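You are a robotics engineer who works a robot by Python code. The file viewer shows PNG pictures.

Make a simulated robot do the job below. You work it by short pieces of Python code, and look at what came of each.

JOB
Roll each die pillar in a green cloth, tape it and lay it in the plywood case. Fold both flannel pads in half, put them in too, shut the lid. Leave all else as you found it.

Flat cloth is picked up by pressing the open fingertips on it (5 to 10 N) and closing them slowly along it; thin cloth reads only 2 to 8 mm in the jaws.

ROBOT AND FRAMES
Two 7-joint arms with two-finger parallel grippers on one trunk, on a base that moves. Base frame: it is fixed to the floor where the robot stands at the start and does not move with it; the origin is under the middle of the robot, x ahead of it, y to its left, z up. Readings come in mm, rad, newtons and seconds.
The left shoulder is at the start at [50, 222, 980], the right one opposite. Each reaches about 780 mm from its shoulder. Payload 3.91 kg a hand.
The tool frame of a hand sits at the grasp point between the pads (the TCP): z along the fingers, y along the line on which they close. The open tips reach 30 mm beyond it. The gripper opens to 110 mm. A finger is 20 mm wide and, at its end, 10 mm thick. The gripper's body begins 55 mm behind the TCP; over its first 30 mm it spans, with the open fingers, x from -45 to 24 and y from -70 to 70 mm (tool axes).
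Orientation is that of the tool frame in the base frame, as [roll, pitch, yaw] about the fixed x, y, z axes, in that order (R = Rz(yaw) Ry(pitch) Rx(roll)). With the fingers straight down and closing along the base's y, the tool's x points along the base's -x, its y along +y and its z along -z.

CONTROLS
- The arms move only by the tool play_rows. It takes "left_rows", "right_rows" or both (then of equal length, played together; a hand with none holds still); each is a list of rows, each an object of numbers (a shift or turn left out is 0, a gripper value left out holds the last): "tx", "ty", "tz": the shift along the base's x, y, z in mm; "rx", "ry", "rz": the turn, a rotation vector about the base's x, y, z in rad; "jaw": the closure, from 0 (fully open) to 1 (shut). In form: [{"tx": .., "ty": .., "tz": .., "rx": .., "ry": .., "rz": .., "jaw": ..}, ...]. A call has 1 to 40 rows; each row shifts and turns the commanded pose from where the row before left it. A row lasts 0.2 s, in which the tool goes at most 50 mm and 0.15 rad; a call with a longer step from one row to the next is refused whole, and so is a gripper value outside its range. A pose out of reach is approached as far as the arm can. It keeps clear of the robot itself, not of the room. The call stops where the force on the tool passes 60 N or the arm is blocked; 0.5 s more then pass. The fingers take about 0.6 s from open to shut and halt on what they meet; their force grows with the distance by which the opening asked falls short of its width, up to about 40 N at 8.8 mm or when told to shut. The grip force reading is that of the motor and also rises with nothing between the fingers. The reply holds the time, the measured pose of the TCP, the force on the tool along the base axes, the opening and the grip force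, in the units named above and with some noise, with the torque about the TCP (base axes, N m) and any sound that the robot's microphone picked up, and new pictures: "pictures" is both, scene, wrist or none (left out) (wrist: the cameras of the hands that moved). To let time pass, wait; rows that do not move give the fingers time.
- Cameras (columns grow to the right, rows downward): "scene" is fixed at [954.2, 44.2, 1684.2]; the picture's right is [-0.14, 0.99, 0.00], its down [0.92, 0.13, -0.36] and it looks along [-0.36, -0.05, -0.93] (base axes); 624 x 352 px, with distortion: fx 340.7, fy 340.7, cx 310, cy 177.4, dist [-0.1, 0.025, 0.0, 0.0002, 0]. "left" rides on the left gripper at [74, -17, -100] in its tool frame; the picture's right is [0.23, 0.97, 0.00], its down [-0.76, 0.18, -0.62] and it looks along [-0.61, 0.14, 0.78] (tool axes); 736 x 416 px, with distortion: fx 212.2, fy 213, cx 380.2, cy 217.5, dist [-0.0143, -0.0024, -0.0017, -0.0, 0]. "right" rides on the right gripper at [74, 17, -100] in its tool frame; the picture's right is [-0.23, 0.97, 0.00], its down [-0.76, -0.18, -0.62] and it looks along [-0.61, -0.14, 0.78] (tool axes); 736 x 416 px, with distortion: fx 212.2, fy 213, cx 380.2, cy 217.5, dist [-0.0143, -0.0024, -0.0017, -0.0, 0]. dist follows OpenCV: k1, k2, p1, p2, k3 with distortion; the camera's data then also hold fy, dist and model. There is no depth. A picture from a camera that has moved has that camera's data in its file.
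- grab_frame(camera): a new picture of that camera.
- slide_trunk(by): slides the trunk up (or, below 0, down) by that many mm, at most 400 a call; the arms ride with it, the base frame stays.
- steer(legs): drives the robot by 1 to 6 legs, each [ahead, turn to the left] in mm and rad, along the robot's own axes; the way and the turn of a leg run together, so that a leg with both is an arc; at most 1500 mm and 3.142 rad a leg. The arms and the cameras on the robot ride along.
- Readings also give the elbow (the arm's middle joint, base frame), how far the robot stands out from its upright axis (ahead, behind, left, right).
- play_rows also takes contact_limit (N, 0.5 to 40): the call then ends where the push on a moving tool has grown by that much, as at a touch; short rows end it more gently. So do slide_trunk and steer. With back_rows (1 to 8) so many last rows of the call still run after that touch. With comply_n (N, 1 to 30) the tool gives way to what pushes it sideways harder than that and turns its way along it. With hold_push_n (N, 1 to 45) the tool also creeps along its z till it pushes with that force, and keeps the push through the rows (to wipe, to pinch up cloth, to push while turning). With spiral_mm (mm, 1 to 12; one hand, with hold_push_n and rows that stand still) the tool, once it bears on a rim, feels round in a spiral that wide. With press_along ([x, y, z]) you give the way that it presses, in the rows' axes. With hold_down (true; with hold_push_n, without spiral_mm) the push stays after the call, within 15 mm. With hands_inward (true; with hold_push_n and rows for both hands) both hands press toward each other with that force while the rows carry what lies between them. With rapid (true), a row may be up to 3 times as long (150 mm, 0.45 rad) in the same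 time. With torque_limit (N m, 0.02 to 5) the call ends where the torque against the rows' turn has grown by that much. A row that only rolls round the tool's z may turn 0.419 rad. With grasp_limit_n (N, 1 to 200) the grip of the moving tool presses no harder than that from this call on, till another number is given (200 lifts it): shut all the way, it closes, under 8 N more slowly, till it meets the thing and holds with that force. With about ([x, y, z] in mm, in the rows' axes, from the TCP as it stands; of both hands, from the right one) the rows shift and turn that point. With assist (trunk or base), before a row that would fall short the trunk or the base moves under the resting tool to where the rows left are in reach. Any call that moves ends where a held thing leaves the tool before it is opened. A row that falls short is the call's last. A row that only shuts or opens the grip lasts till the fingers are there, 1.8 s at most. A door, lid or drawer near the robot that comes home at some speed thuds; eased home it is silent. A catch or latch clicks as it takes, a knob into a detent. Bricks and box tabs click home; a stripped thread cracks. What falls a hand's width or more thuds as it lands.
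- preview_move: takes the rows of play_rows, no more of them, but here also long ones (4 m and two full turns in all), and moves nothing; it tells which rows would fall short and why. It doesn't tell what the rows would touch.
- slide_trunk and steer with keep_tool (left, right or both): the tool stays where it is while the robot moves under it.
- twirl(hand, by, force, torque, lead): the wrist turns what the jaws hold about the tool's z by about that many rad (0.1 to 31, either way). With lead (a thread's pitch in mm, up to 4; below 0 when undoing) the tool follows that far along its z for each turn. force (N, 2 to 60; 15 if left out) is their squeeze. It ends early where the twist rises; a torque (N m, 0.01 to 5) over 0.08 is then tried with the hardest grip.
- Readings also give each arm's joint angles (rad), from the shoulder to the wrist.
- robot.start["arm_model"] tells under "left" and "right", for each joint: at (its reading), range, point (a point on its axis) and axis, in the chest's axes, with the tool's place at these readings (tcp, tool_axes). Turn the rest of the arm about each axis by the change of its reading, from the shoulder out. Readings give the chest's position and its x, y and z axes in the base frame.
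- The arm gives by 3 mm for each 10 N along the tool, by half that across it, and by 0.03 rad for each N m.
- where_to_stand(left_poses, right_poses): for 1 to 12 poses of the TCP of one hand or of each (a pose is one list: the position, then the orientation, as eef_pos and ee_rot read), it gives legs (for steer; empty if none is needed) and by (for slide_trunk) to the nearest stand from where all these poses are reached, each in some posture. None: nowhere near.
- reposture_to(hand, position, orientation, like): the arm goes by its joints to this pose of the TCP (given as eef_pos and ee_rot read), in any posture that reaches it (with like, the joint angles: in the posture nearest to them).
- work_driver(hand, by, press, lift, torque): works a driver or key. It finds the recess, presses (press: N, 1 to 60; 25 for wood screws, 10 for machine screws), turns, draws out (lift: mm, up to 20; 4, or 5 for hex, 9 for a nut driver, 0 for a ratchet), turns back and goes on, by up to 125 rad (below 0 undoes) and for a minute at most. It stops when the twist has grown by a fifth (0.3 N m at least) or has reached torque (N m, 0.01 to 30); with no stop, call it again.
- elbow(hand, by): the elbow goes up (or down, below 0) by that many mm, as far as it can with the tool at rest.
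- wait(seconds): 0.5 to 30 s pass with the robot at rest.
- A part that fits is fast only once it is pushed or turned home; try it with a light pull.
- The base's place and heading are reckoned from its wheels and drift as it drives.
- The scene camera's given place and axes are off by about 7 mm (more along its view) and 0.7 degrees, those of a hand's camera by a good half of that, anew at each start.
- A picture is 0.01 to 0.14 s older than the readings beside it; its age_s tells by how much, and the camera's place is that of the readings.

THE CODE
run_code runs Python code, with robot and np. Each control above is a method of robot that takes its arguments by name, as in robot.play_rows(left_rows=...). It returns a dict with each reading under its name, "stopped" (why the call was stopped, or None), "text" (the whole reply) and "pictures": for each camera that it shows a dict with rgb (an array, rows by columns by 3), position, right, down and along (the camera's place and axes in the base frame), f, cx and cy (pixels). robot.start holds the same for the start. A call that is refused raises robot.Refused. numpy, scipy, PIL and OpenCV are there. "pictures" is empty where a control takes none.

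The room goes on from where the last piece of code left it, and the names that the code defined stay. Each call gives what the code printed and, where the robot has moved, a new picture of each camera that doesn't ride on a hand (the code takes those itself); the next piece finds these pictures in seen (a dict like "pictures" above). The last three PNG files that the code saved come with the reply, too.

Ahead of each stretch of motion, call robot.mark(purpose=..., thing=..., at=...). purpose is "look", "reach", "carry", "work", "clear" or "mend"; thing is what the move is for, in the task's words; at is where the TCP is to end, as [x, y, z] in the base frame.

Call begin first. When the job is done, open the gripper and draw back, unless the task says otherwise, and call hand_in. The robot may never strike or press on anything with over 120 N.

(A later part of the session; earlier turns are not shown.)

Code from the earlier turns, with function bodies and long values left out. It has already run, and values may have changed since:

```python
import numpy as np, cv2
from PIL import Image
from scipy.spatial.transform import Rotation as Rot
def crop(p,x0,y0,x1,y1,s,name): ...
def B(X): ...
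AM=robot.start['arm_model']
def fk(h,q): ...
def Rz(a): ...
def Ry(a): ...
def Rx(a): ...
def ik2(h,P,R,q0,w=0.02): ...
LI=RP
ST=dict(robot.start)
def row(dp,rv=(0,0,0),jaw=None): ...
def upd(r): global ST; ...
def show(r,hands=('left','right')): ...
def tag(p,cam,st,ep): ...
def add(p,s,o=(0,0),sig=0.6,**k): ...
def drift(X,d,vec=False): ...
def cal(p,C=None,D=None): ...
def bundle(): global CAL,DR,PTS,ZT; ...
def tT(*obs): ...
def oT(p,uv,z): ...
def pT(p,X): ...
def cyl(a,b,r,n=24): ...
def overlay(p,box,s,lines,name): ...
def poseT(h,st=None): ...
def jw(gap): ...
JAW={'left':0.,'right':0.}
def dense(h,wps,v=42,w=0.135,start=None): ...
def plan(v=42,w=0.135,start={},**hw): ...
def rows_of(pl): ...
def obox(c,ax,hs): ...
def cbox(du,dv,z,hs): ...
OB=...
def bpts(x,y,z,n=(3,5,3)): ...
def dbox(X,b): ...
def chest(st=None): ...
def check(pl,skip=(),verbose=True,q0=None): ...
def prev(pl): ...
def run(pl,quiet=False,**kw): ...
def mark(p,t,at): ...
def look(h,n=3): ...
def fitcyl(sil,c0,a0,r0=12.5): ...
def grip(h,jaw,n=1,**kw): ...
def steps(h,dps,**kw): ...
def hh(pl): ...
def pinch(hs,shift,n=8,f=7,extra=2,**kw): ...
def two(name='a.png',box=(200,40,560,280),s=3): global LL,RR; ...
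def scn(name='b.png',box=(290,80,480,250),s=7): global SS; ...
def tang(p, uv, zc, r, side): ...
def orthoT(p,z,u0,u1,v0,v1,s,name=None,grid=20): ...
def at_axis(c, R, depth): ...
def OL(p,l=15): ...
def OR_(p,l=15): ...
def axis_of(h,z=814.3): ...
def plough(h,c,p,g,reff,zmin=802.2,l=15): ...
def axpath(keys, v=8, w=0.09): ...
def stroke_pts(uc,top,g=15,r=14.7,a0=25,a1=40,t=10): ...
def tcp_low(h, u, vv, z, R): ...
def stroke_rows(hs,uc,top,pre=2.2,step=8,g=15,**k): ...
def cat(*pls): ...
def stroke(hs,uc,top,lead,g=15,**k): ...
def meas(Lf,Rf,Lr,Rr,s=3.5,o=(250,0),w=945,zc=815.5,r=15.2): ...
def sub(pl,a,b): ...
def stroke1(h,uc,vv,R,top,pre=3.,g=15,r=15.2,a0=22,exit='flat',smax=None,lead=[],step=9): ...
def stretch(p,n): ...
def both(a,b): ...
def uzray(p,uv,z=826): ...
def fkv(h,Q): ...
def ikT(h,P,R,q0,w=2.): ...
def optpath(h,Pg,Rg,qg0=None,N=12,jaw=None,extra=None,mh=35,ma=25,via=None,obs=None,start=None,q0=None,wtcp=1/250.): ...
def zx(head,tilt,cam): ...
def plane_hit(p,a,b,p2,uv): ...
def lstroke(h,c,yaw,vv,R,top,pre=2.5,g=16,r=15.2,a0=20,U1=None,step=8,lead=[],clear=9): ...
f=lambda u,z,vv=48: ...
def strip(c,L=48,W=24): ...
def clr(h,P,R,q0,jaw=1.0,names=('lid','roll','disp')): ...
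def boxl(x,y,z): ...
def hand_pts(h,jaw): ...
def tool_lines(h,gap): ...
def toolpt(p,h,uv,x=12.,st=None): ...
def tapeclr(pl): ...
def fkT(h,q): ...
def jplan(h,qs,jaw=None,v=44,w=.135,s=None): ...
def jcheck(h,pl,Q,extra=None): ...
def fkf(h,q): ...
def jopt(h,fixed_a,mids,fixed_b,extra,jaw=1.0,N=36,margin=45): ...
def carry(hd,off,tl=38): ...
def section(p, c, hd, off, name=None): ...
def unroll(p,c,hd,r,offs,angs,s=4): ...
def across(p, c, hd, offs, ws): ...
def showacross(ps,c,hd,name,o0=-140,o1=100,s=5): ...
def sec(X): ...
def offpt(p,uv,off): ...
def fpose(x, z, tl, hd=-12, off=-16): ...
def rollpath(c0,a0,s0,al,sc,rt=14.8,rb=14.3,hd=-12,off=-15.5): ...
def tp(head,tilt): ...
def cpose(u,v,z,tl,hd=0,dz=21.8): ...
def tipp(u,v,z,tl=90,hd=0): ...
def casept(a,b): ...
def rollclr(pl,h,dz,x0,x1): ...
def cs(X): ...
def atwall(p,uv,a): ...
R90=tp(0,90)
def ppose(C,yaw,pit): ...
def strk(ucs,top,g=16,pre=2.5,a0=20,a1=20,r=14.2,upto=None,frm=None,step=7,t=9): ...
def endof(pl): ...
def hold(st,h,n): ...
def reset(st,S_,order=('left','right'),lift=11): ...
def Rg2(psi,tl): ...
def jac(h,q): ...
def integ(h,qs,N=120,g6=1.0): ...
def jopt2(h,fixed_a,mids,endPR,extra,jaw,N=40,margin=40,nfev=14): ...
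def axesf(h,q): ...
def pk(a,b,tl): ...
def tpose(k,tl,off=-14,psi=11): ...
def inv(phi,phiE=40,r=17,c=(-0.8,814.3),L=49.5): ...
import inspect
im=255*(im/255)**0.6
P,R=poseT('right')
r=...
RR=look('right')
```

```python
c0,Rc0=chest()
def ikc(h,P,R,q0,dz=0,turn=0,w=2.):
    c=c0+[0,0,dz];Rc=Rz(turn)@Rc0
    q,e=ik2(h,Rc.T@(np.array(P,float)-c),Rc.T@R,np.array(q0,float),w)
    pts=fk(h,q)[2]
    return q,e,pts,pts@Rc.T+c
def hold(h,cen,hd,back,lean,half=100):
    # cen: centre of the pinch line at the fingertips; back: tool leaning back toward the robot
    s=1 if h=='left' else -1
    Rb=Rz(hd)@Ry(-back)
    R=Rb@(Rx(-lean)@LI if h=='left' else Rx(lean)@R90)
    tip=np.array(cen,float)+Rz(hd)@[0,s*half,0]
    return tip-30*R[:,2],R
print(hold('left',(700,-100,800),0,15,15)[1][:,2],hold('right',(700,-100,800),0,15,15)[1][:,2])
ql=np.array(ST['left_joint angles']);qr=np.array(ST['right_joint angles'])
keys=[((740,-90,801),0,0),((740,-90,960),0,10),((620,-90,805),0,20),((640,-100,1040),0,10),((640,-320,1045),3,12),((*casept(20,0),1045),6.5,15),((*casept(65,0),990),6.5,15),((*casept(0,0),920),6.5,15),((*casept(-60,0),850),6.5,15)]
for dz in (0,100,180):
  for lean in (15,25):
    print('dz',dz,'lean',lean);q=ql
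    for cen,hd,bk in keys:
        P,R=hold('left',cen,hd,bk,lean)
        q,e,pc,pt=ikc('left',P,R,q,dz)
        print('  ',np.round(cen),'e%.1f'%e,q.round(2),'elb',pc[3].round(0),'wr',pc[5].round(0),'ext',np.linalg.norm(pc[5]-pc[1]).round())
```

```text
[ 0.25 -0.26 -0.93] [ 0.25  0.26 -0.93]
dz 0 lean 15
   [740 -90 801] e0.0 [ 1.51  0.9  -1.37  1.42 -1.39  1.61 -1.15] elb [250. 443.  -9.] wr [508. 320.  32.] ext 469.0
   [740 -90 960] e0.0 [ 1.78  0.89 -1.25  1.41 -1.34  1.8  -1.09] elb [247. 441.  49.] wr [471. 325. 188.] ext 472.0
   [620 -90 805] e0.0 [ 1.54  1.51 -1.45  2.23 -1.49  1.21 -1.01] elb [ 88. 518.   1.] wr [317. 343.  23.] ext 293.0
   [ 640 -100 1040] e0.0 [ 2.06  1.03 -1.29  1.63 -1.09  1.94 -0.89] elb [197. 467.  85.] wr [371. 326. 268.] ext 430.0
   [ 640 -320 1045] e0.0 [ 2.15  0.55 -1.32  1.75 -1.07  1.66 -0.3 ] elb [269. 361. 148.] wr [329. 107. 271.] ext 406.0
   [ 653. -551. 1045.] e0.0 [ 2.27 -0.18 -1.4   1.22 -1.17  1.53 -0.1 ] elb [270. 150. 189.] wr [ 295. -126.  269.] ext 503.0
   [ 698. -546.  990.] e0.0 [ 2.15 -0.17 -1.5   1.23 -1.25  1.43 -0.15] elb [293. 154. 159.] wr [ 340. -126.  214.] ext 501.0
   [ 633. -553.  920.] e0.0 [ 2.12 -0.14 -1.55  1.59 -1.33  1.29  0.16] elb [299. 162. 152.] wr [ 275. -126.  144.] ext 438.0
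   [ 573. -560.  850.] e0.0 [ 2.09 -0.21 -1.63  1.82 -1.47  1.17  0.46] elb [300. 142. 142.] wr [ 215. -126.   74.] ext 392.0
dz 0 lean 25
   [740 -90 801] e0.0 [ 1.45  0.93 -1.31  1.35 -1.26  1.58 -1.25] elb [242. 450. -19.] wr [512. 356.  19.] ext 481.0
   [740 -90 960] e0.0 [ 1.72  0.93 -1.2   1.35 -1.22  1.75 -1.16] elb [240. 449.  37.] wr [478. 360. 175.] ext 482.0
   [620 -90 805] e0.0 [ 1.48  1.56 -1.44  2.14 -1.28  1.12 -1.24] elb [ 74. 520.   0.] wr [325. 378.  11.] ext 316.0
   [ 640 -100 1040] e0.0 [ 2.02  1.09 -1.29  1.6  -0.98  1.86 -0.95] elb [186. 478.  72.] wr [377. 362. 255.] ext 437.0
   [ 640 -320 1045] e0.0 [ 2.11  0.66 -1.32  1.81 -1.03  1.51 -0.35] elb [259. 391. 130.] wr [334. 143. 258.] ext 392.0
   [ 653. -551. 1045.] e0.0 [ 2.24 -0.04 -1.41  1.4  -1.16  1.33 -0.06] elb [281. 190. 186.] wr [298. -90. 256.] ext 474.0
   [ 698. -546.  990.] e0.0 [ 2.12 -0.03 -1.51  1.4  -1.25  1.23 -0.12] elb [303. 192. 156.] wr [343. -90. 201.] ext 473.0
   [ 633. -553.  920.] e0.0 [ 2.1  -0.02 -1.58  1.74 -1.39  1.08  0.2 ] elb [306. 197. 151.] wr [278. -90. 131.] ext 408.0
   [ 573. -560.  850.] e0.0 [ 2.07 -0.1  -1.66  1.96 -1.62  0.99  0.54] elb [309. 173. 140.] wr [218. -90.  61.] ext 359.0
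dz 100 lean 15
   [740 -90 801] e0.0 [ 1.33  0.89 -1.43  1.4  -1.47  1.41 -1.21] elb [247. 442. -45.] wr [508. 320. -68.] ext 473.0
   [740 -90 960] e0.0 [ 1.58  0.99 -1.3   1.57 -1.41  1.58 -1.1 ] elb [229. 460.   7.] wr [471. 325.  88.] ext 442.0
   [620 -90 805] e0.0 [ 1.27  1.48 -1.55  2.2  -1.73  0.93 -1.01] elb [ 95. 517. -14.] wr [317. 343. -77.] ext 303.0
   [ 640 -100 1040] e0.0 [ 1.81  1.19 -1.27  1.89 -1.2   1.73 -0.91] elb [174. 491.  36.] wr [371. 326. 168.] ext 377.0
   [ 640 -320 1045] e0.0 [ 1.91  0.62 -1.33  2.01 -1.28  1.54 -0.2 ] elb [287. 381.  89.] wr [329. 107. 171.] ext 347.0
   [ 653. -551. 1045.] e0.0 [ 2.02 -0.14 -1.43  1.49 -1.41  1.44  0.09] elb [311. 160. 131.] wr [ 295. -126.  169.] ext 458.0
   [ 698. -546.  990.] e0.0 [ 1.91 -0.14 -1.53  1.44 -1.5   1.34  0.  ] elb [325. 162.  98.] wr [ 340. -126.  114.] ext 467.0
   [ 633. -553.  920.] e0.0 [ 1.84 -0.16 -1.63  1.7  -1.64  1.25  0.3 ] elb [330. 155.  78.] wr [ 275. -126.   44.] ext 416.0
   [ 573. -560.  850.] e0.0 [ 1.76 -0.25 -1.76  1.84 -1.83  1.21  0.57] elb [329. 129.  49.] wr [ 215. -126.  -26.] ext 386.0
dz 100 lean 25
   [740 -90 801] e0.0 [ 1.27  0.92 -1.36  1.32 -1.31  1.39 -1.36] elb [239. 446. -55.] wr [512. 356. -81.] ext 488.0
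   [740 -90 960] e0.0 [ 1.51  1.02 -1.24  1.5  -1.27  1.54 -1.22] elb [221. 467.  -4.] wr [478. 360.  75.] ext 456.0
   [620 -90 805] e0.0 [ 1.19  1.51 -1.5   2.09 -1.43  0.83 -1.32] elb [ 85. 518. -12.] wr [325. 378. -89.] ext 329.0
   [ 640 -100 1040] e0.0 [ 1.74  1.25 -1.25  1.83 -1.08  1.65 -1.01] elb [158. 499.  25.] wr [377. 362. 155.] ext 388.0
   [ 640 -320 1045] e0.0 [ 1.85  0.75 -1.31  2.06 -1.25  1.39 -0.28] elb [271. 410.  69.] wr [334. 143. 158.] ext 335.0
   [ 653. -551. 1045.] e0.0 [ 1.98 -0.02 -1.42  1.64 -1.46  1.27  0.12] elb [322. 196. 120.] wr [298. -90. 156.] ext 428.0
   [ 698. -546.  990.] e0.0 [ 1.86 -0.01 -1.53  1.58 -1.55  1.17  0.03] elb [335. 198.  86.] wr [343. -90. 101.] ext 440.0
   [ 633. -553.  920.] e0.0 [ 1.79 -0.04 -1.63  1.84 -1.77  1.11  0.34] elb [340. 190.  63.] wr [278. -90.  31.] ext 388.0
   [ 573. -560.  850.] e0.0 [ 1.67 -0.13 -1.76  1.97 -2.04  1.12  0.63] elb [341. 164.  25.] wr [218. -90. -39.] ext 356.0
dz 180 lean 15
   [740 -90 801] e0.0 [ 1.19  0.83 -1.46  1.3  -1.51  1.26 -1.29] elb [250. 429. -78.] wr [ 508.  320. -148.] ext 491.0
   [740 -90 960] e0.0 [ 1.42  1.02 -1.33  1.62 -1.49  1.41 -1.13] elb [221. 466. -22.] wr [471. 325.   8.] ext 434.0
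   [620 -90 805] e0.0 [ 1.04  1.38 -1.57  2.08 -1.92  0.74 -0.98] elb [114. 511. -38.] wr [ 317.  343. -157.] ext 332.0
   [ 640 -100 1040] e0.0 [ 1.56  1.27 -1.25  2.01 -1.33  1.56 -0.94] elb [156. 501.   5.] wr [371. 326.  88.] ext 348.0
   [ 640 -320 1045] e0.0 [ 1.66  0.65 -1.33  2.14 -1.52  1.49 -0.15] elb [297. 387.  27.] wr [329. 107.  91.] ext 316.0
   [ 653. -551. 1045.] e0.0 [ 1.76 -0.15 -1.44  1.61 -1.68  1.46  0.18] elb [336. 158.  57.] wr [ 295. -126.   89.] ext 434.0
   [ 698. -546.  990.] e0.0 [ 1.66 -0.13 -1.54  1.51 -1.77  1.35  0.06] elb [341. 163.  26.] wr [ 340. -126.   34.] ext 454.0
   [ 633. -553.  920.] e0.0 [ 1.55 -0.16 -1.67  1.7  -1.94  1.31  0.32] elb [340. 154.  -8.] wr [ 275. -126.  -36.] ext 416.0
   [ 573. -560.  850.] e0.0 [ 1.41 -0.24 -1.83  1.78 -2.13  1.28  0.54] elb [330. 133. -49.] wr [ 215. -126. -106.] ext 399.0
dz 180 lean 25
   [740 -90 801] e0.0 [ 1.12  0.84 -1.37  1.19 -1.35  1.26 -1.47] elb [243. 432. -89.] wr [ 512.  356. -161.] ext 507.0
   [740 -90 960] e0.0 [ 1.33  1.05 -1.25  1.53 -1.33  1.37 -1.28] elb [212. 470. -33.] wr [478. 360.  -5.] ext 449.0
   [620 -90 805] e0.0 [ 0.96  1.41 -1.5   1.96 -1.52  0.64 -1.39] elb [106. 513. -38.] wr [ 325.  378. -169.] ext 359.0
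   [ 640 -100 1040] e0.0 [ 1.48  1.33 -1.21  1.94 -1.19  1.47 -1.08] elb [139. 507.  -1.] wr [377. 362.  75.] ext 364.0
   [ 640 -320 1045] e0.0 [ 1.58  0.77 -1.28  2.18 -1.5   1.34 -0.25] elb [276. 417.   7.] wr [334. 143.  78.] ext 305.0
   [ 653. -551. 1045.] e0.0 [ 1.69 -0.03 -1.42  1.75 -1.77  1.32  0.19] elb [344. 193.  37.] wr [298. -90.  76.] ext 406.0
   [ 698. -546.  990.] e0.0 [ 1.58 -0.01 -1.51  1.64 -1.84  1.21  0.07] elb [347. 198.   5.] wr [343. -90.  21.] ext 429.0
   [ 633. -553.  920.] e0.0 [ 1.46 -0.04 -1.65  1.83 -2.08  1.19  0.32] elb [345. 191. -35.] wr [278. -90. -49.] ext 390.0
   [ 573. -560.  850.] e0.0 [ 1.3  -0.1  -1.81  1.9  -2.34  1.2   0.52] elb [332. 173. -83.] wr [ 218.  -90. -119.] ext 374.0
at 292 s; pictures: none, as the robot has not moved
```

```python
def lidclr(h,P,R,pt,jaw=1.0):
    arm=np.vstack([np.linspace(pt[1],pt[3],8),np.linspace(pt[3],pt[5],16)]);X=hand_pts(h,jaw)@R.T+P
    return round(dbox(X,OB['lid']).min()),round(dbox(arm,OB['lid']).min()-52),min(round(dbox(X,OB[n]).min()) for n in ('front','back','wl','wr'))
keys=[((780,-60,801),0,0),((770,-60,960),0,8),((700,-200,930),0,15),((570,-215,805),0,15),((640,-215,1040),0,12),((630,-380,1045),3,12),((*casept(20,0),1045),6.5,15),((*casept(65,0),990),6.5,15),((*casept(0,0),920),6.5,15),((*casept(-60,0),850),6.5,15),((700,65,801),0,0),((700,65,960),0,8),((570,50,805),0,15)]
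for dz in (100,150,200):
  for h,lean,q in (('right',8,qr),('left',10,ql)):
    print('dz',dz,h)
    for cen,hd,bk in keys:
        P,R=hold(h,cen,hd,bk,lean)
        q,e,pc,pt=ikc(h,P,R,q,dz)
        print('  ',np.round(cen),'e%.1f'%e,q.round(2),'wr',pc[5].round(0),'ext',np.linalg.norm(pc[5]-pc[1]).round(),lidclr(h,P,R,pt))
```

```text
2.39  1.56 -1.16 -1.22] wr [ 212. -413.  -21.] ext 251.0 (128, 208, 5)
   [700  65 801] e25.9 [ 1.41 -0.35 -1.57  0.86  1.44 -1.29 -0.24] wr [438. 161. -64.] ext 549.0 (218, 89, 224)
   [700  65 960] e21.5 [ 1.81 -0.35 -1.57  0.93  1.68 -1.41 -0.17] wr [413. 169.  90.] ext 541.0 (231, 127, 282)
   [570  50 805] e11.8 [ 1.27 -0.35 -1.57  1.44  0.99 -1.54  0.3 ] wr [268. 184. -67.] ext 466.0 (272, 99, 228)
dz 100 left
   [780 -60 801] e0.0 [ 1.37  0.76 -1.43  1.15 -1.53  1.46 -1.33] wr [549. 327. -64.] ext 514.0 (334, 387, 344)
   [770 -60 960] e0.0 [ 1.62  0.88 -1.33  1.36 -1.49  1.66 -1.21] wr [509. 331.  93.] ext 481.0 (328, 393, 390)
   [ 700 -200  930] e0.0 [ 1.53  0.9  -1.33  1.99 -1.62  1.48 -0.63] wr [397. 204.  58.] ext 353.0 (201, 276, 258)
   [ 570 -215  805] e4.0 [ 1.22  1.11 -1.51  2.46 -2.05  1.28 -0.33] wr [272. 204. -68.] ext 233.0 (238, 313, 203)
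   [ 640 -215 1040] e0.0 [ 1.74  0.86 -1.15  2.03 -1.32  1.75 -0.47] wr [347. 194. 170.] ext 343.0 (229, 317, 289)
   [ 630 -380 1045] e0.0 [ 1.86  0.34 -1.25  1.92 -1.37  1.68 -0.01] wr [310.  30. 175.] ext 368.0 (131, 226, 173)
   [ 653. -551. 1045.] e0.0 [ 1.96 -0.22 -1.35  1.41 -1.49  1.61  0.08] wr [ 293. -145.  173.] ext 473.0 (103, 190, 155)
   [ 698. -546.  990.] e0.0 [ 1.85 -0.21 -1.46  1.36 -1.58  1.51 -0.01] wr [ 338. -145.  118.] ext 481.0 (45, 131, 97)
   [ 633. -553.  920.] e0.0 [ 1.76 -0.22 -1.56  1.62 -1.68  1.43  0.27] wr [ 273. -145.   48.] ext 432.0 (88, 158, 59)
   [ 573. -560.  850.] e0.0 [ 1.67 -0.3  -1.7   1.77 -1.83  1.37  0.51] wr [ 213. -144.  -22.] ext 402.0 (128, 178, 4)
   [700  65 801] e0.1 [ 1.44  1.11 -1.59  1.24 -1.41  1.42 -1.58] wr [484. 460. -64.] ext 499.0 (458, 484, 464)
   [700  65 960] e0.0 [ 1.71  1.19 -1.46  1.36 -1.4   1.67 -1.5 ] wr [454. 464.  93.] ext 480.0 (458, 484, 503)
   [570  50 805] e0.0 [ 1.52  1.73 -1.76  1.98 -1.5   1.07 -1.51] wr [298. 467. -67.] ext 355.0 (472, 484, 463)
dz 150 right
   [780 -60 801] e0.1 [ 1.36 -0.15 -1.64  0.77  1.53 -1.28 -0.53] wr [ 517.   60. -113.] ext 557.0 (89, 25, 103)
   [770 -60 960] e0.0 [ 1.66 -0.04 -1.55  1.12  1.55 -1.45 -0.3 ] wr [477.  65.  44.] ext 517.0 (89, 63, 190)
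   [ 700 -200  930] e0.0 [ 1.62  0.5  -1.6   1.98  1.35 -1.42  0.03] wr [366. -63.   9.] ext 354.0 (27, 88, 67)
   [ 570 -215  805] e0.0 [ 1.3   0.46 -1.83  2.32  0.84 -1.46  0.47] wr [ 235.  -63. -116.] ext 270.0 (103, 108, 5)
   [ 640 -215 1040] e0.0 [ 1.71  0.51 -1.27  2.09  1.63 -1.72  0.13] wr [315. -72. 121.] ext 328.0 (90, 140, 150)
   [ 630 -380 1045] e0.0 [ 1.66  1.14 -1.13  2.31  1.8  -1.73 -0.32] wr [ 293. -238.  126.] ext 274.0 (110, 203, 167)
   [ 653. -551. 1045.] e0.0 [ 1.64  1.63 -1.18  2.07  1.8  -1.67 -1.09] wr [ 292. -413.  124.] ext 332.0 (104, 202, 155)
   [ 698. -546.  990.] e0.0 [ 1.53  1.55 -1.29  1.99  1.68 -1.49 -1.13] wr [ 337. -414.   69.] ext 352.0 (45, 133, 97)
   [ 633. -553.  920.] e0.0 [ 1.44  1.8  -1.46  2.23  1.6  -1.24 -1.15] wr [ 272. -413.   -1.] ext 293.0 (89, 169, 59)
   [ 573. -560.  850.] e0.0 [ 1.34  1.97 -1.7   2.36  1.41 -0.97 -1.19] wr [ 212. -413.  -71.] ext 260.0 (128, 208, 5)
   [700  65 801] e29.5 [ 1.28 -0.35 -1.57  0.83  1.34 -1.23 -0.27] wr [ 435.  157. -113.] ext 552.0 (218, 98, 224)
   [700  65 960] e19.3 [ 1.68 -0.35 -1.57  0.96  1.56 -1.38 -0.15] wr [414. 172.  41.] ext 538.0 (231, 126, 282)
   [570  50 805] e10.1 [ 1.08 -0.35 -1.57  1.38  0.8  -1.54  0.23] wr [ 267.  187. -117.] ext 477.0 (272, 118, 228)
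dz 150 left
   [780 -60 801] e0.0 [ 1.28  0.73 -1.45  1.08 -1.55  1.37 -1.37] wr [ 549.  327. -114.] ext 522.0 (334, 387, 344)
   [770 -60 960] e0.0 [ 1.52  0.91 -1.35  1.4  -1.52  1.55 -1.21] wr [509. 331.  43.] ext 474.0 (328, 393, 390)
   [ 700 -200  930] e0.0 [ 1.42  0.92 -1.36  2.01 -1.73  1.4  -0.63] wr [397. 204.   8.] ext 348.0 (201, 276, 258)
   [ 570 -215  805] e0.0 [ 1.06  1.09 -1.56  2.41 -2.25  1.21 -0.32] wr [ 267.  204. -117.] ext 247.0 (238, 316, 203)
   [ 640 -215 1040] e0.0 [ 1.6   0.9  -1.16  2.12 -1.43  1.68 -0.47] wr [347. 194. 120.] ext 322.0 (229, 317, 289)
   [ 630 -380 1045] e0.0 [ 1.72  0.35 -1.27  2.01 -1.51  1.66  0.03] wr [310.  30. 125.] ext 347.0 (131, 226, 173)
   [ 653. -551. 1045.] e0.0 [ 1.81 -0.22 -1.37  1.49 -1.63  1.6   0.13] wr [ 293. -145.  123.] ext 457.0 (103, 189, 155)
   [ 698. -546.  990.] e0.0 [ 1.71 -0.2  -1.48  1.41 -1.72  1.49  0.03] wr [ 338. -145.   68.] ext 472.0 (45, 131, 97)
   [ 633. -553.  920.] e0.0 [ 1.6  -0.22 -1.6   1.64 -1.84  1.44  0.29] wr [ 273. -145.   -2.] ext 429.0 (88, 157, 59)
   [ 573. -560.  850.] e0.0 [ 1.48 -0.29 -1.76  1.74 -2.    1.4   0.51] wr [ 213. -144.  -72.] ext 408.0 (128, 178, 4)
   [700  65 801] e0.1 [ 1.28  1.07 -1.51  1.19 -1.45  1.34 -1.61] wr [ 484.  460. -114.] ext 508.0 (458, 495, 464)
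   [700  65 960] e0.0 [ 1.53  1.22 -1.38  1.4  -1.44  1.57 -1.51] wr [454. 464.  43.] ext 473.0 (458, 495, 503)
   [570  50 805] e0.0 [ 1.28  1.67 -1.72  1.92 -1.53  0.88 -1.52] wr [ 298.  467. -117.] ext 368.0 (472, 495, 463)
dz 200 right
   [780 -60 801] e0.2 [ 1.27 -0.21 -1.67  0.62  1.51 -1.2  -0.61] wr [ 517.   60. -163.] ext 570.0 (89, 38, 103)
   [770 -60 960] e0.0 [ 1.58 -0.03 -1.6   1.14  1.49 -1.37 -0.28] wr [477.  65.  -6.] ext 515.0 (89, 70, 190)
   [ 700 -200  930] e0.0 [ 1.54  0.5  -1.68  1.98  1.23 -1.34  0.06] wr [366. -63. -41.] ext 356.0 (27, 88, 67)
   [ 570 -215  805] e0.0 [ 1.19  0.46 -1.91  2.22  0.69 -1.39  0.46] wr [ 235.  -63. -166.] ext 295.0 (103, 124, 5)
   [ 640 -215 1040] e0.0 [ 1.62  0.53 -1.35  2.15  1.51 -1.65  0.15] wr [315. -72.  71.] ext 313.0 (90, 150, 150)
   [ 630 -380 1045] e0.0 [ 1.59  1.2  -1.25  2.38  1.66 -1.6  -0.33] wr [ 293. -238.   76.] ext 255.0 (110, 203, 167)
   [ 653. -551. 1045.] e0.0 [ 1.58  1.69 -1.31  2.14  1.73 -1.51 -1.12] wr [ 292. -413.   74.] ext 317.0 (104, 202, 155)
   [ 698. -546.  990.] e0.0 [ 1.48  1.57 -1.41  2.02  1.61 -1.33 -1.14] wr [ 337. -414.   19.] ext 346.0 (45, 133, 97)
   [ 633. -553.  920.] e0.0 [ 1.37  1.78 -1.59  2.21  1.49 -1.08 -1.14] wr [ 272. -413.  -51.] ext 297.0 (89, 169, 59)
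   [ 573. -560.  850.] e0.0 [ 1.25  1.88 -1.83  2.29  1.26 -0.79 -1.12] wr [ 212. -413. -121.] ext 278.0 (128, 208, 5)
   [700  65 801] e35.4 [ 1.17 -0.35 -1.57  0.78  1.24 -1.15 -0.3 ] wr [ 430.  151. -162.] ext 557.0 (218, 108, 224)
   [700  65 960] e18.8 [ 1.55 -0.35 -1.57  0.96  1.42 -1.34 -0.14] wr [415. 173.  -8.] ext 537.0 (231, 129, 282)
   [570  50 805] e9.2 [ 0.92 -0.35 -1.57  1.29  0.64 -1.48  0.16] wr [ 266.  188. -167.] ext 492.0 (272, 145, 228)
dz 200 left
   [780 -60 801] e0.0 [ 1.2   0.68 -1.46  0.98 -1.57  1.28 -1.43] wr [ 549.  327. -164.] ext 536.0 (334, 387, 344)
   [770 -60 960] e0.0 [ 1.42  0.92 -1.36  1.41 -1.56  1.45 -1.22] wr [509. 331.  -7.] ext 472.0 (328, 393, 390)
   [ 700 -200  930] e0.0 [ 1.3   0.91 -1.39  2.   -1.85  1.31 -0.63] wr [397. 204. -42.] ext 350.0 (201, 276, 258)
   [ 570 -215  805] e0.0 [ 0.91  1.05 -1.57  2.31 -2.4   1.12 -0.33] wr [ 267.  204. -167.] ext 274.0 (238, 316, 203)
   [ 640 -215 1040] e0.0 [ 1.46  0.93 -1.18  2.18 -1.56  1.61 -0.47] wr [347. 194.  70.] ext 306.0 (229, 317, 289)
   [ 630 -380 1045] e0.0 [ 1.56  0.36 -1.29  2.08 -1.67  1.66  0.04] wr [310.  30.  75.] ext 332.0 (131, 226, 173)
   [ 653. -551. 1045.] e0.0 [ 1.64 -0.22 -1.39  1.55 -1.79  1.61  0.16] wr [ 293. -145.   73.] ext 446.0 (103, 187, 155)
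   [ 698. -546.  990.] e0.0 [ 1.55 -0.2  -1.49  1.44 -1.87  1.49  0.04] wr [ 338. -145.   18.] ext 467.0 (45, 131, 97)
   [ 633. -553.  920.] e0.0 [ 1.43 -0.22 -1.63  1.62 -2.01  1.45  0.27] wr [ 273. -145.  -52.] ext 433.0 (88, 157, 59)
   [ 573. -560.  850.] e0.0 [ 1.29 -0.28 -1.81  1.69 -2.17  1.41  0.46] wr [ 213. -144. -122.] ext 420.0 (128, 182, 4)
   [700  65 801] e0.1 [ 1.11  1.   -1.4   1.09 -1.51  1.28 -1.66] wr [ 484.  460. -164.] ext 522.0 (458, 506, 464)
   [700  65 960] e0.0 [ 1.33  1.22 -1.28  1.42 -1.49  1.48 -1.52] wr [454. 464.  -7.] ext 471.0 (458, 506, 503)
   [570  50 805] e0.0 [ 1.02  1.59 -1.61  1.84 -1.55  0.72 -1.53] wr [ 298.  467. -167.] ext 386.0 (472, 506, 463)
at 292 s; pictures: none, as the robot has not moved
```

```python
mark('clear','second wrapped die pillar in the case',poseT('right')[0]+[0,0,150])
r=upd(robot.slide_trunk(by=150,keep_tool='left'));show(r)
c_ch,R_ch=chest();c0,Rc0=chest();print(c0)
RR=look('right');Image.fromarray(RR['rgb']).resize((1472,832),Image.LANCZOS).save('a.png')
scn('b.png',(110,145,290,295),6)
LL=look('left',5);Image.fromarray(LL['rgb']).resize((1472,832),Image.LANCZOS).save('c.png')
```

```text
stopped: None t 294.3
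left T [816.   30.3 903.4] z [ 0.13 -0.14 -0.98] y [-0.99  0.   -0.14] F [0. 0. 1.] gap 79.8 gf 0.0 q [1.414, 0.712, -1.428, 1.134, -1.602, 1.389, -1.293] el [ 510.  121. 1097.]
right T [ 607.9 -568.5 1009.1] z [-0.08 -0.01 -1.  ] y [-0.99 -0.11  0.08] F [ 0.6 -0.  -1.8] gap 38.5 gf 0.0 q [1.719, 1.358, -1.464, 2.265, 1.82, -1.792, -0.63] el [ 463. -800. 1145.]
[ 273.02 -310.57 1131.2 ]
at 294 s; pictures: scene, a.png, b.png, c.png
```

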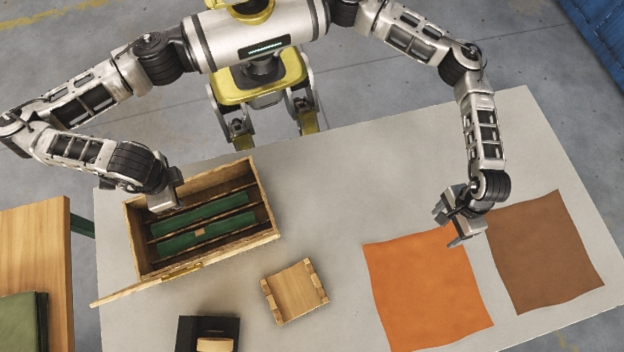

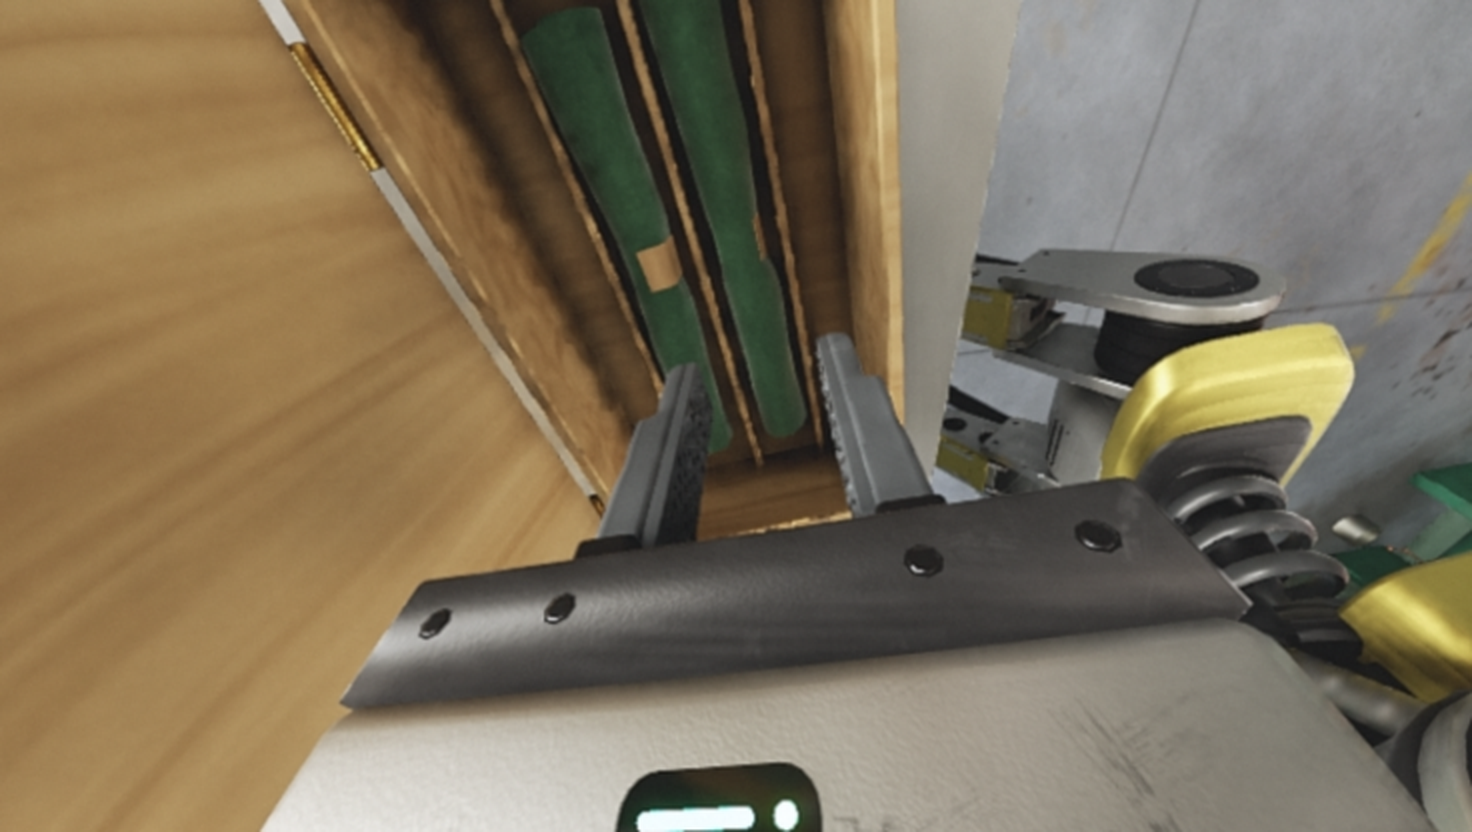

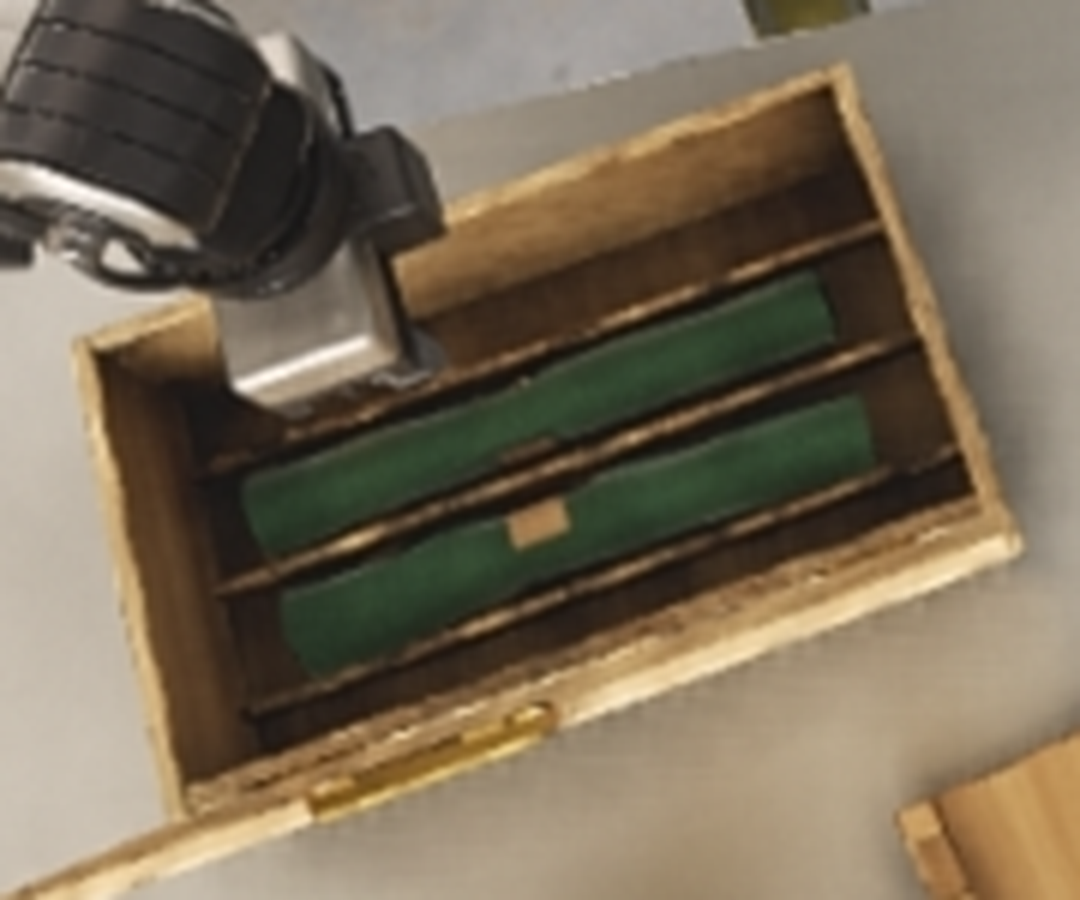

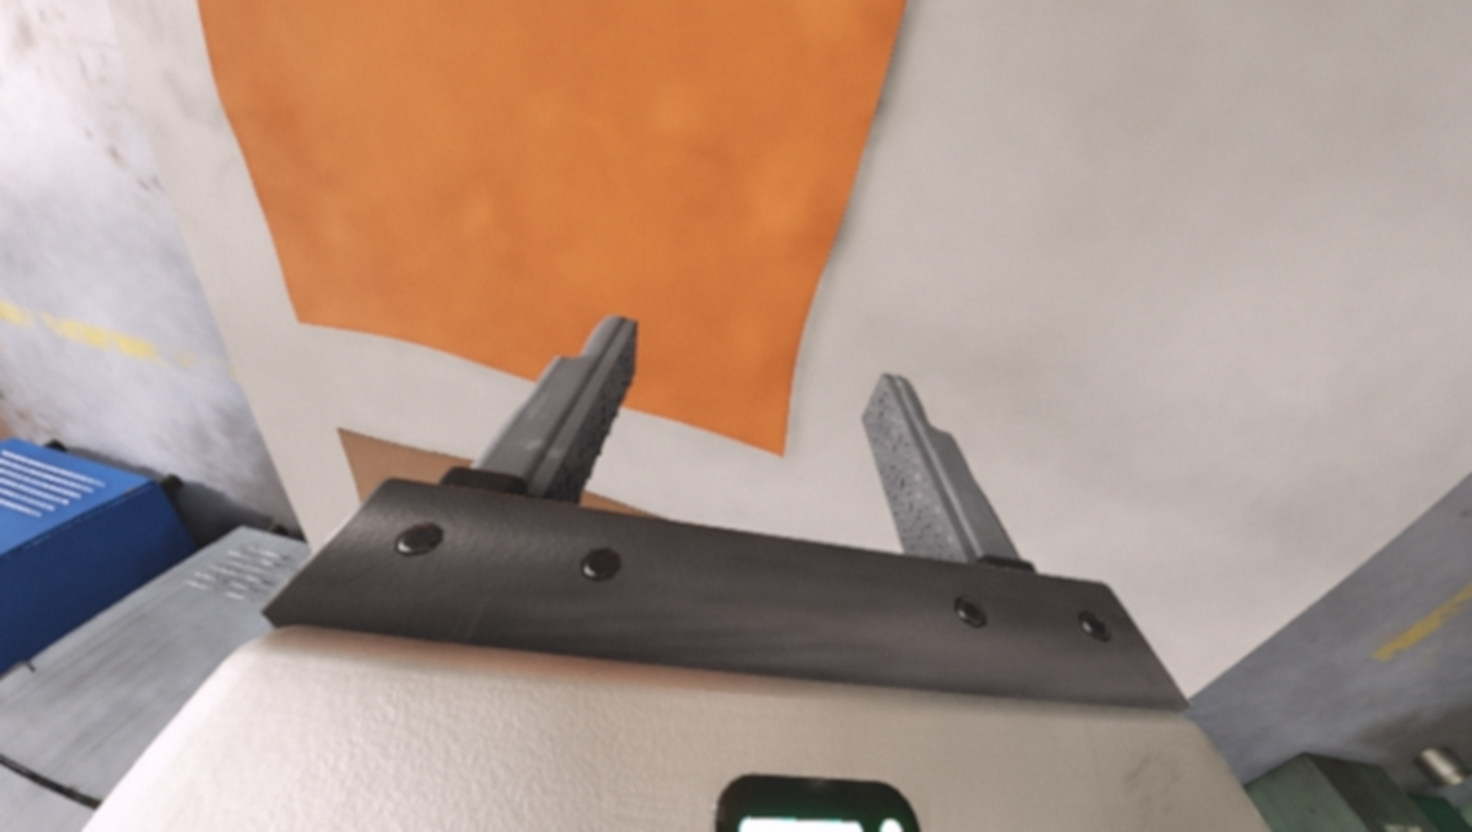

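```python
def pv(**hw):
    rs={}
    for h,L in hw.items():
        P0,R0_=poseT(h);o=[]
        for P,R in L:
            o.append(row(B(np.array(P,float)-P0),B(Rot.from_matrix(R@R0_.T).as_rotvec())));P0,R0_=np.array(P,float),R
        rs[h+'_rows']=o
    print(robot.preview_move(**rs)['text'])
LEAN={'left':10,'right':6}
def H(h,cen,hd=0,bk=0): return hold(h,cen,hd,bk,LEAN[h])
keys=[((780,-60,830),0,0),((780,-60,802),0,0),((770,-60,960),0,8),((680,-190,965),0,12),((630,-232,950),0,15),((560,-232,880),0,15),((508,-232,808),0,8),((500,-232,803),0,5),((600,-232,960),0,8),((610,-232,1045),0,10),((620,-380,1045),3,12),((*casept(20,0),1045),6.5,15),((*casept(65,0),990),6.5,15),((*casept(0,0),920),6.5,12),((*casept(-58,0),852),6.5,3),((*casept(-58,0),930),6.5,3)]
Ldrag=[((840,-37,831),LI),((690,-60,831),LI)]
Rh=[((620,-400,980),R90),((690,-235,940),R90)]
pv(left=Ldrag+[H('left',*k) for k in keys],right=Rh+[H('right',*k) for k in keys])
```

```text
left hand would fall short: row 8, 9, 10 (row 8: joint 4 at its end (1 is at the shoulder); short by 13.0 mm and 0.0 rad; another posture of the arm reaches the last pose; with assist the robot looks for a place from which the rows are in reach)
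at 294 s; pictures: scene
```

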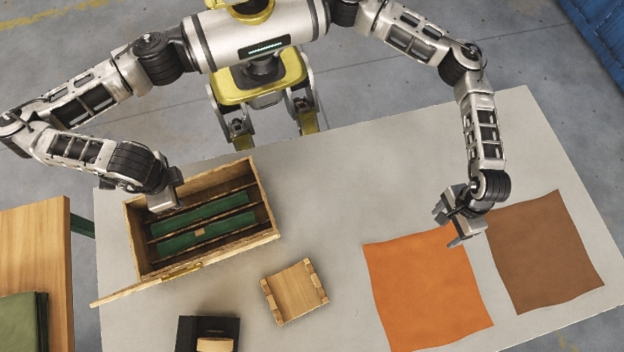

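```python
for uu,bk in ((512,0),(505,0),(498,0),(512,3),(520,3),(520,5)):
    keys=[((780,-60,830),0,0),((780,-60,802),0,0),((770,-60,960),0,8),((680,-190,965),0,12),((630,-232,950),0,12),((565,-232,890),0,3),((uu+15,-232,830),0,0),((uu,-232,803),0,bk),((600,-232,960),0,5)]
    print(uu,bk,end=' ');pv(left=Ldrag+[H('left',*k) for k in keys],right=Rh+[H('right',*k) for k in keys])
```

```text
512 0 every row is in reach
505 0 every row is in reach
498 0 every row is in reach
512 3 every row is in reach
520 3 every row is in reach
520 5 every row is in reach
at 294 s; pictures: scene
```

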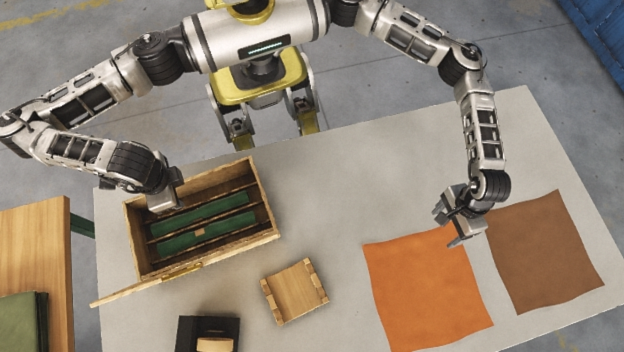

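```python
LEAN={'left':10,'right':3}
RRt=Rx(3)@R90
pl=plan(left=[((832,-15,875),OL(-3,4),jw(62),22),((841,-37,838),LI,jw(55),14)],
        right=[((620,-440,1000),Rz(3)@RRt,jw(40)),((655,-320,975),RRt,jw(40)),((700,-245,925),RRt,jw(40))])
check(pl);hh(pl);prev(pl)
mark('reach','orange flannel pad',(841,-37,834))
r=run(pl)
two('a.png',(150,20,600,300),2)
```

```text
left rows 10 ikerr 0.0 q [ 1.37  0.36 -1.53  0.79 -1.68  1.42 -1.25] elbow [ 565.   33. 1075.] {('table', 'hand'): (8, 10)}
right rows 10 ikerr 0.0 q [ 1.56  0.23 -1.62  1.56  1.57 -1.47 -0.12] elbow [ 647. -538. 1128.] {('lid', 'hand'): (32, 7), ('lid', 'arm'): (44, 10)}
hand-hand [504. 480. 431. 384. 340. 296. 252. 212. 172. 134. 116.]
every row is in reach
stopped: None t 296.8
left T [841.1 -37.  838.5] z [ 0. -0. -1.] y [-1. -0. -0.] F [0.8 0.9 2.2] gap 55.6 gf 0.1 q [1.368, 0.358, -1.529, 0.791, -1.684, 1.414, -1.251] el [ 564.   34. 1075.]
right T [ 699.9 -244.7  924.7] z [-0.01  0.05 -1.  ] y [-1.   -0.01  0.01] F [0.3 0.1 0.9] gap 38.5 gf 0.1 q [1.564, 0.223, -1.618, 1.555, 1.576, -1.475, -0.126] el [ 647. -537. 1129.]
  err [0.1 0.  0.5] 0.15
  err [-0.1  0.3 -0.3] 0.53
at 297 s; pictures: scene, a.png
```

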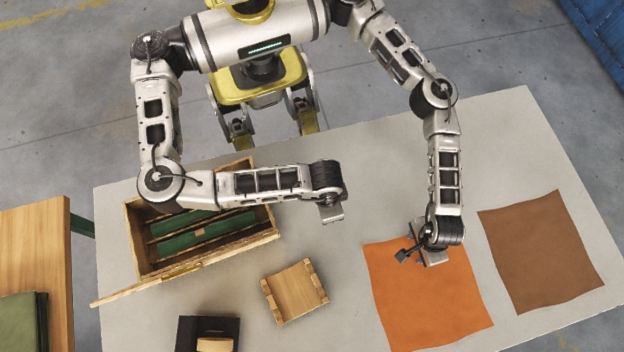

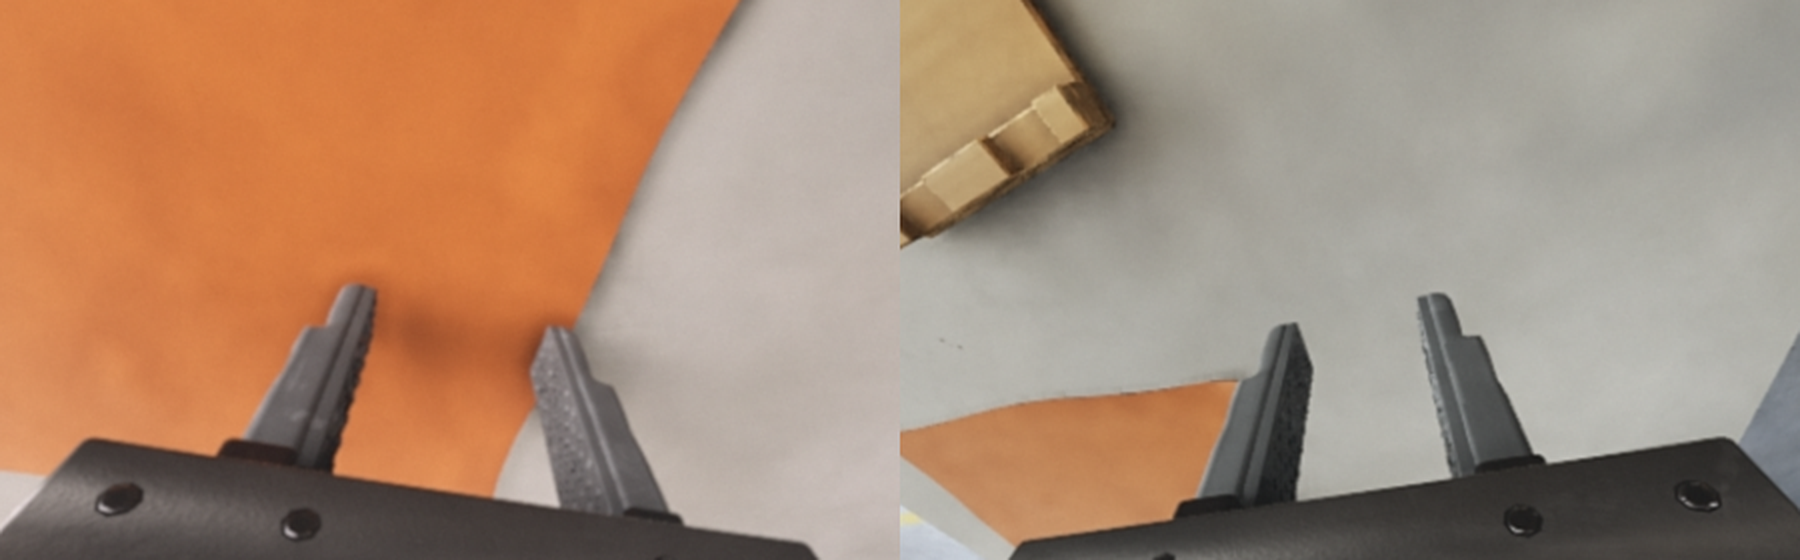

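```python
r=steps('left',[(4,0,-2),(3,0,-2.5)])
mark('carry','orange flannel pad',(691,-62,832))
w=np.array([.3,.7,1,1,1,1,1,1,.7,.3]);d=np.array([-157,-25,0.])
rows=[row((0,0,0))]*3+[row(B(d*x/w.sum())) for x in w]
r=upd(robot.play_rows(left_rows=rows,hold_push_n=6));show(r,['left']);print(r['text'][:200])
two('a.png',(0,0,736,416),1.3)
SS=look('scene',5);orthoT(SS,802,560,1120,-300,200,2,'b.png')
```

```text
stopped: None t 297.4
left T [848.  -37.1 833.7] z [ 0. -0. -1.] y [-1. -0. -0.] F [0.9 0.6 1.7] gap 55.6 gf 0.1 q [1.363, 0.316, -1.525, 0.703, -1.681, 1.405, -1.295] el [ 569.   22. 1073.]
stopped: None t 300.4
left T [692.  -62.4 831.5] z [ 0. -0. -1.] y [-1. -0. -0.] F [ 2.4 -0.2  7.3] gap 54.2 gf 0.0 q [1.299, 0.787, -1.571, 1.728, -1.792, 1.407, -0.73] el [ 488.  137. 1071.]
time: 300.4
left_eef_pos: [662.9, 208.3, 831.5]
left_ee_rot: [-3.138, -0.003, -1.176]
left_force: [2.3, 0.7, 7.3]
left_moment: [0.13, 0.34, 0.02]
left_finger_gap: 54.2
left_gripper_force: 0.0
left_joi
at 300 s; pictures: scene, a.png, b.png
```

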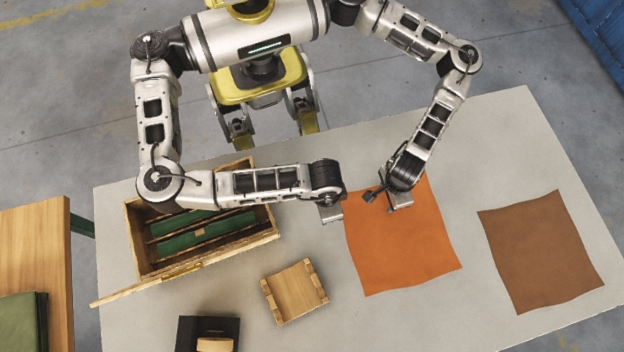

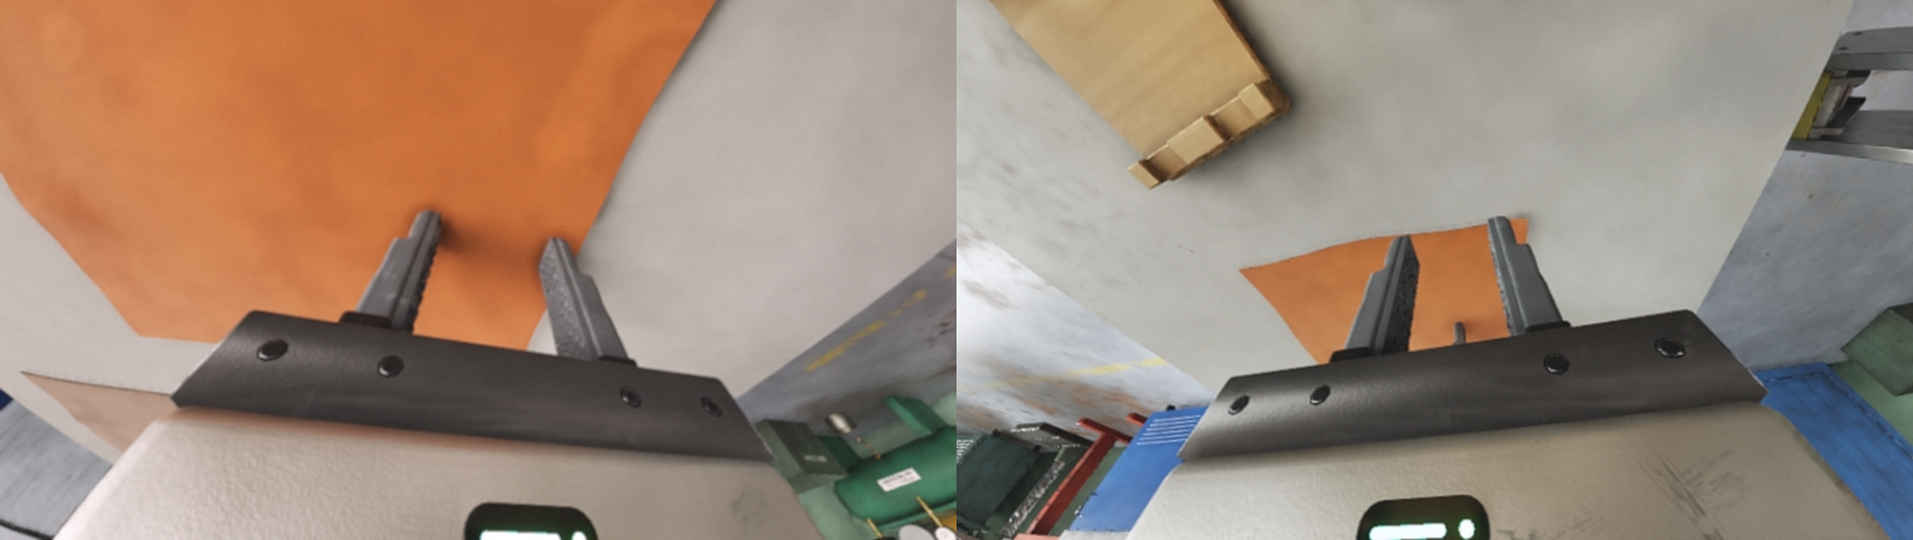

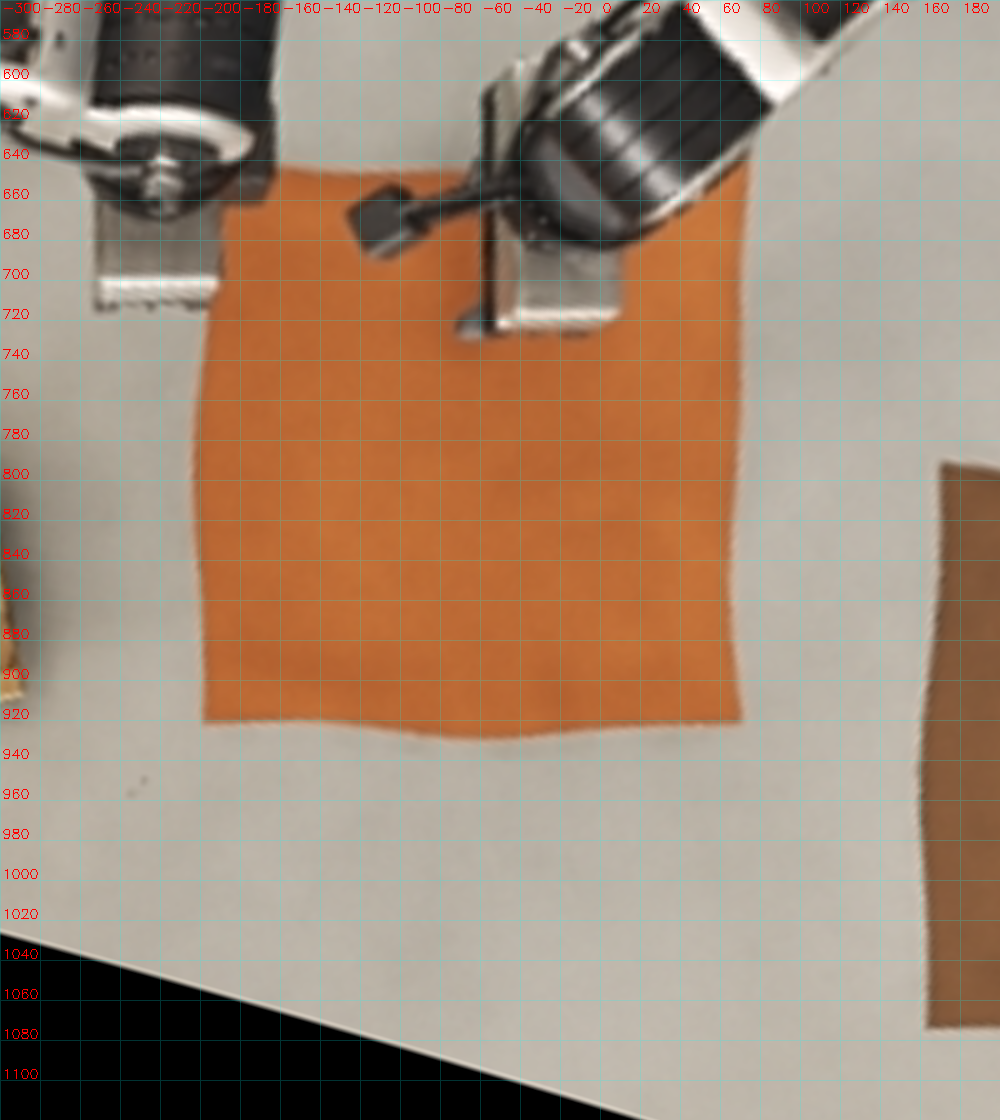

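```python
U1,V1=782,-64
Pl,Rl=H('left',(U1,V1,826));Pr,Rr=H('right',(U1,V1,826))
P0=poseT('left')[0]
pl=plan(left=[(P0+[0,0,14],LI,jw(54),14),((740,0,868),Rx(-6)@LI,jw(46)),(Pl,Rl,jw(42),25)],
        right=[((735,-205,900),RRt,jw(42),20),(Pr,Rr,jw(42),16)])
check(pl);hh(pl);prev(pl)
mark('reach','orange flannel pad, middle line',H('right',(U1,V1,802))[0])
r=run(pl)
two('a.png',(0,0,736,416),1.3)
a=orthoT(LL,802,600,960,-240,120,2.4);b=orthoT(RR,802,600,960,-240,120,2.4)
Image.fromarray(np.hstack([a,b])).save('b.png')
```

```text
left rows 9 ikerr 0.0 q [ 1.33  0.74 -1.45  1.11 -1.54  1.41 -1.34] elbow [ 500.  127. 1078.] {('table', 'hand'): (1, 0)}
right rows 9 ikerr 0.0 q [ 1.42 -0.21 -1.66  0.7   1.55 -1.38 -0.54] elbow [ 620. -411. 1088.] {('lid', 'arm'): (29, 5), ('table', 'hand'): (25, 9)}
hand-hand [52. 42. 30. 35. 53. 72. 79. 85. 90. 92.]
every row is in reach
stopped: None t 302.7
left T [781.4  41.4 853.4] z [-0.   -0.17 -0.99] y [-1.  0.  0.] F [-0.5  0.   1. ] gap 42.3 gf 0.0 q [1.325, 0.738, -1.445, 1.114, -1.548, 1.415, -1.339] el [ 500.  127. 1077.]
right T [ 782.2 -165.5  855.6] z [ 0.    0.06 -1.  ] y [-1.  0. -0.] F [-0.7  1.1  0.4] gap 41.3 gf 0.1 q [1.414, -0.206, -1.634, 0.709, 1.52, -1.386, -0.529] el [ 621. -412. 1086.]
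  err [-0.6  0.2 -2.1] 0.4
  err [ 0.2  0.1 -0.4] 0.31
at 303 s; pictures: scene, a.png, b.png
```

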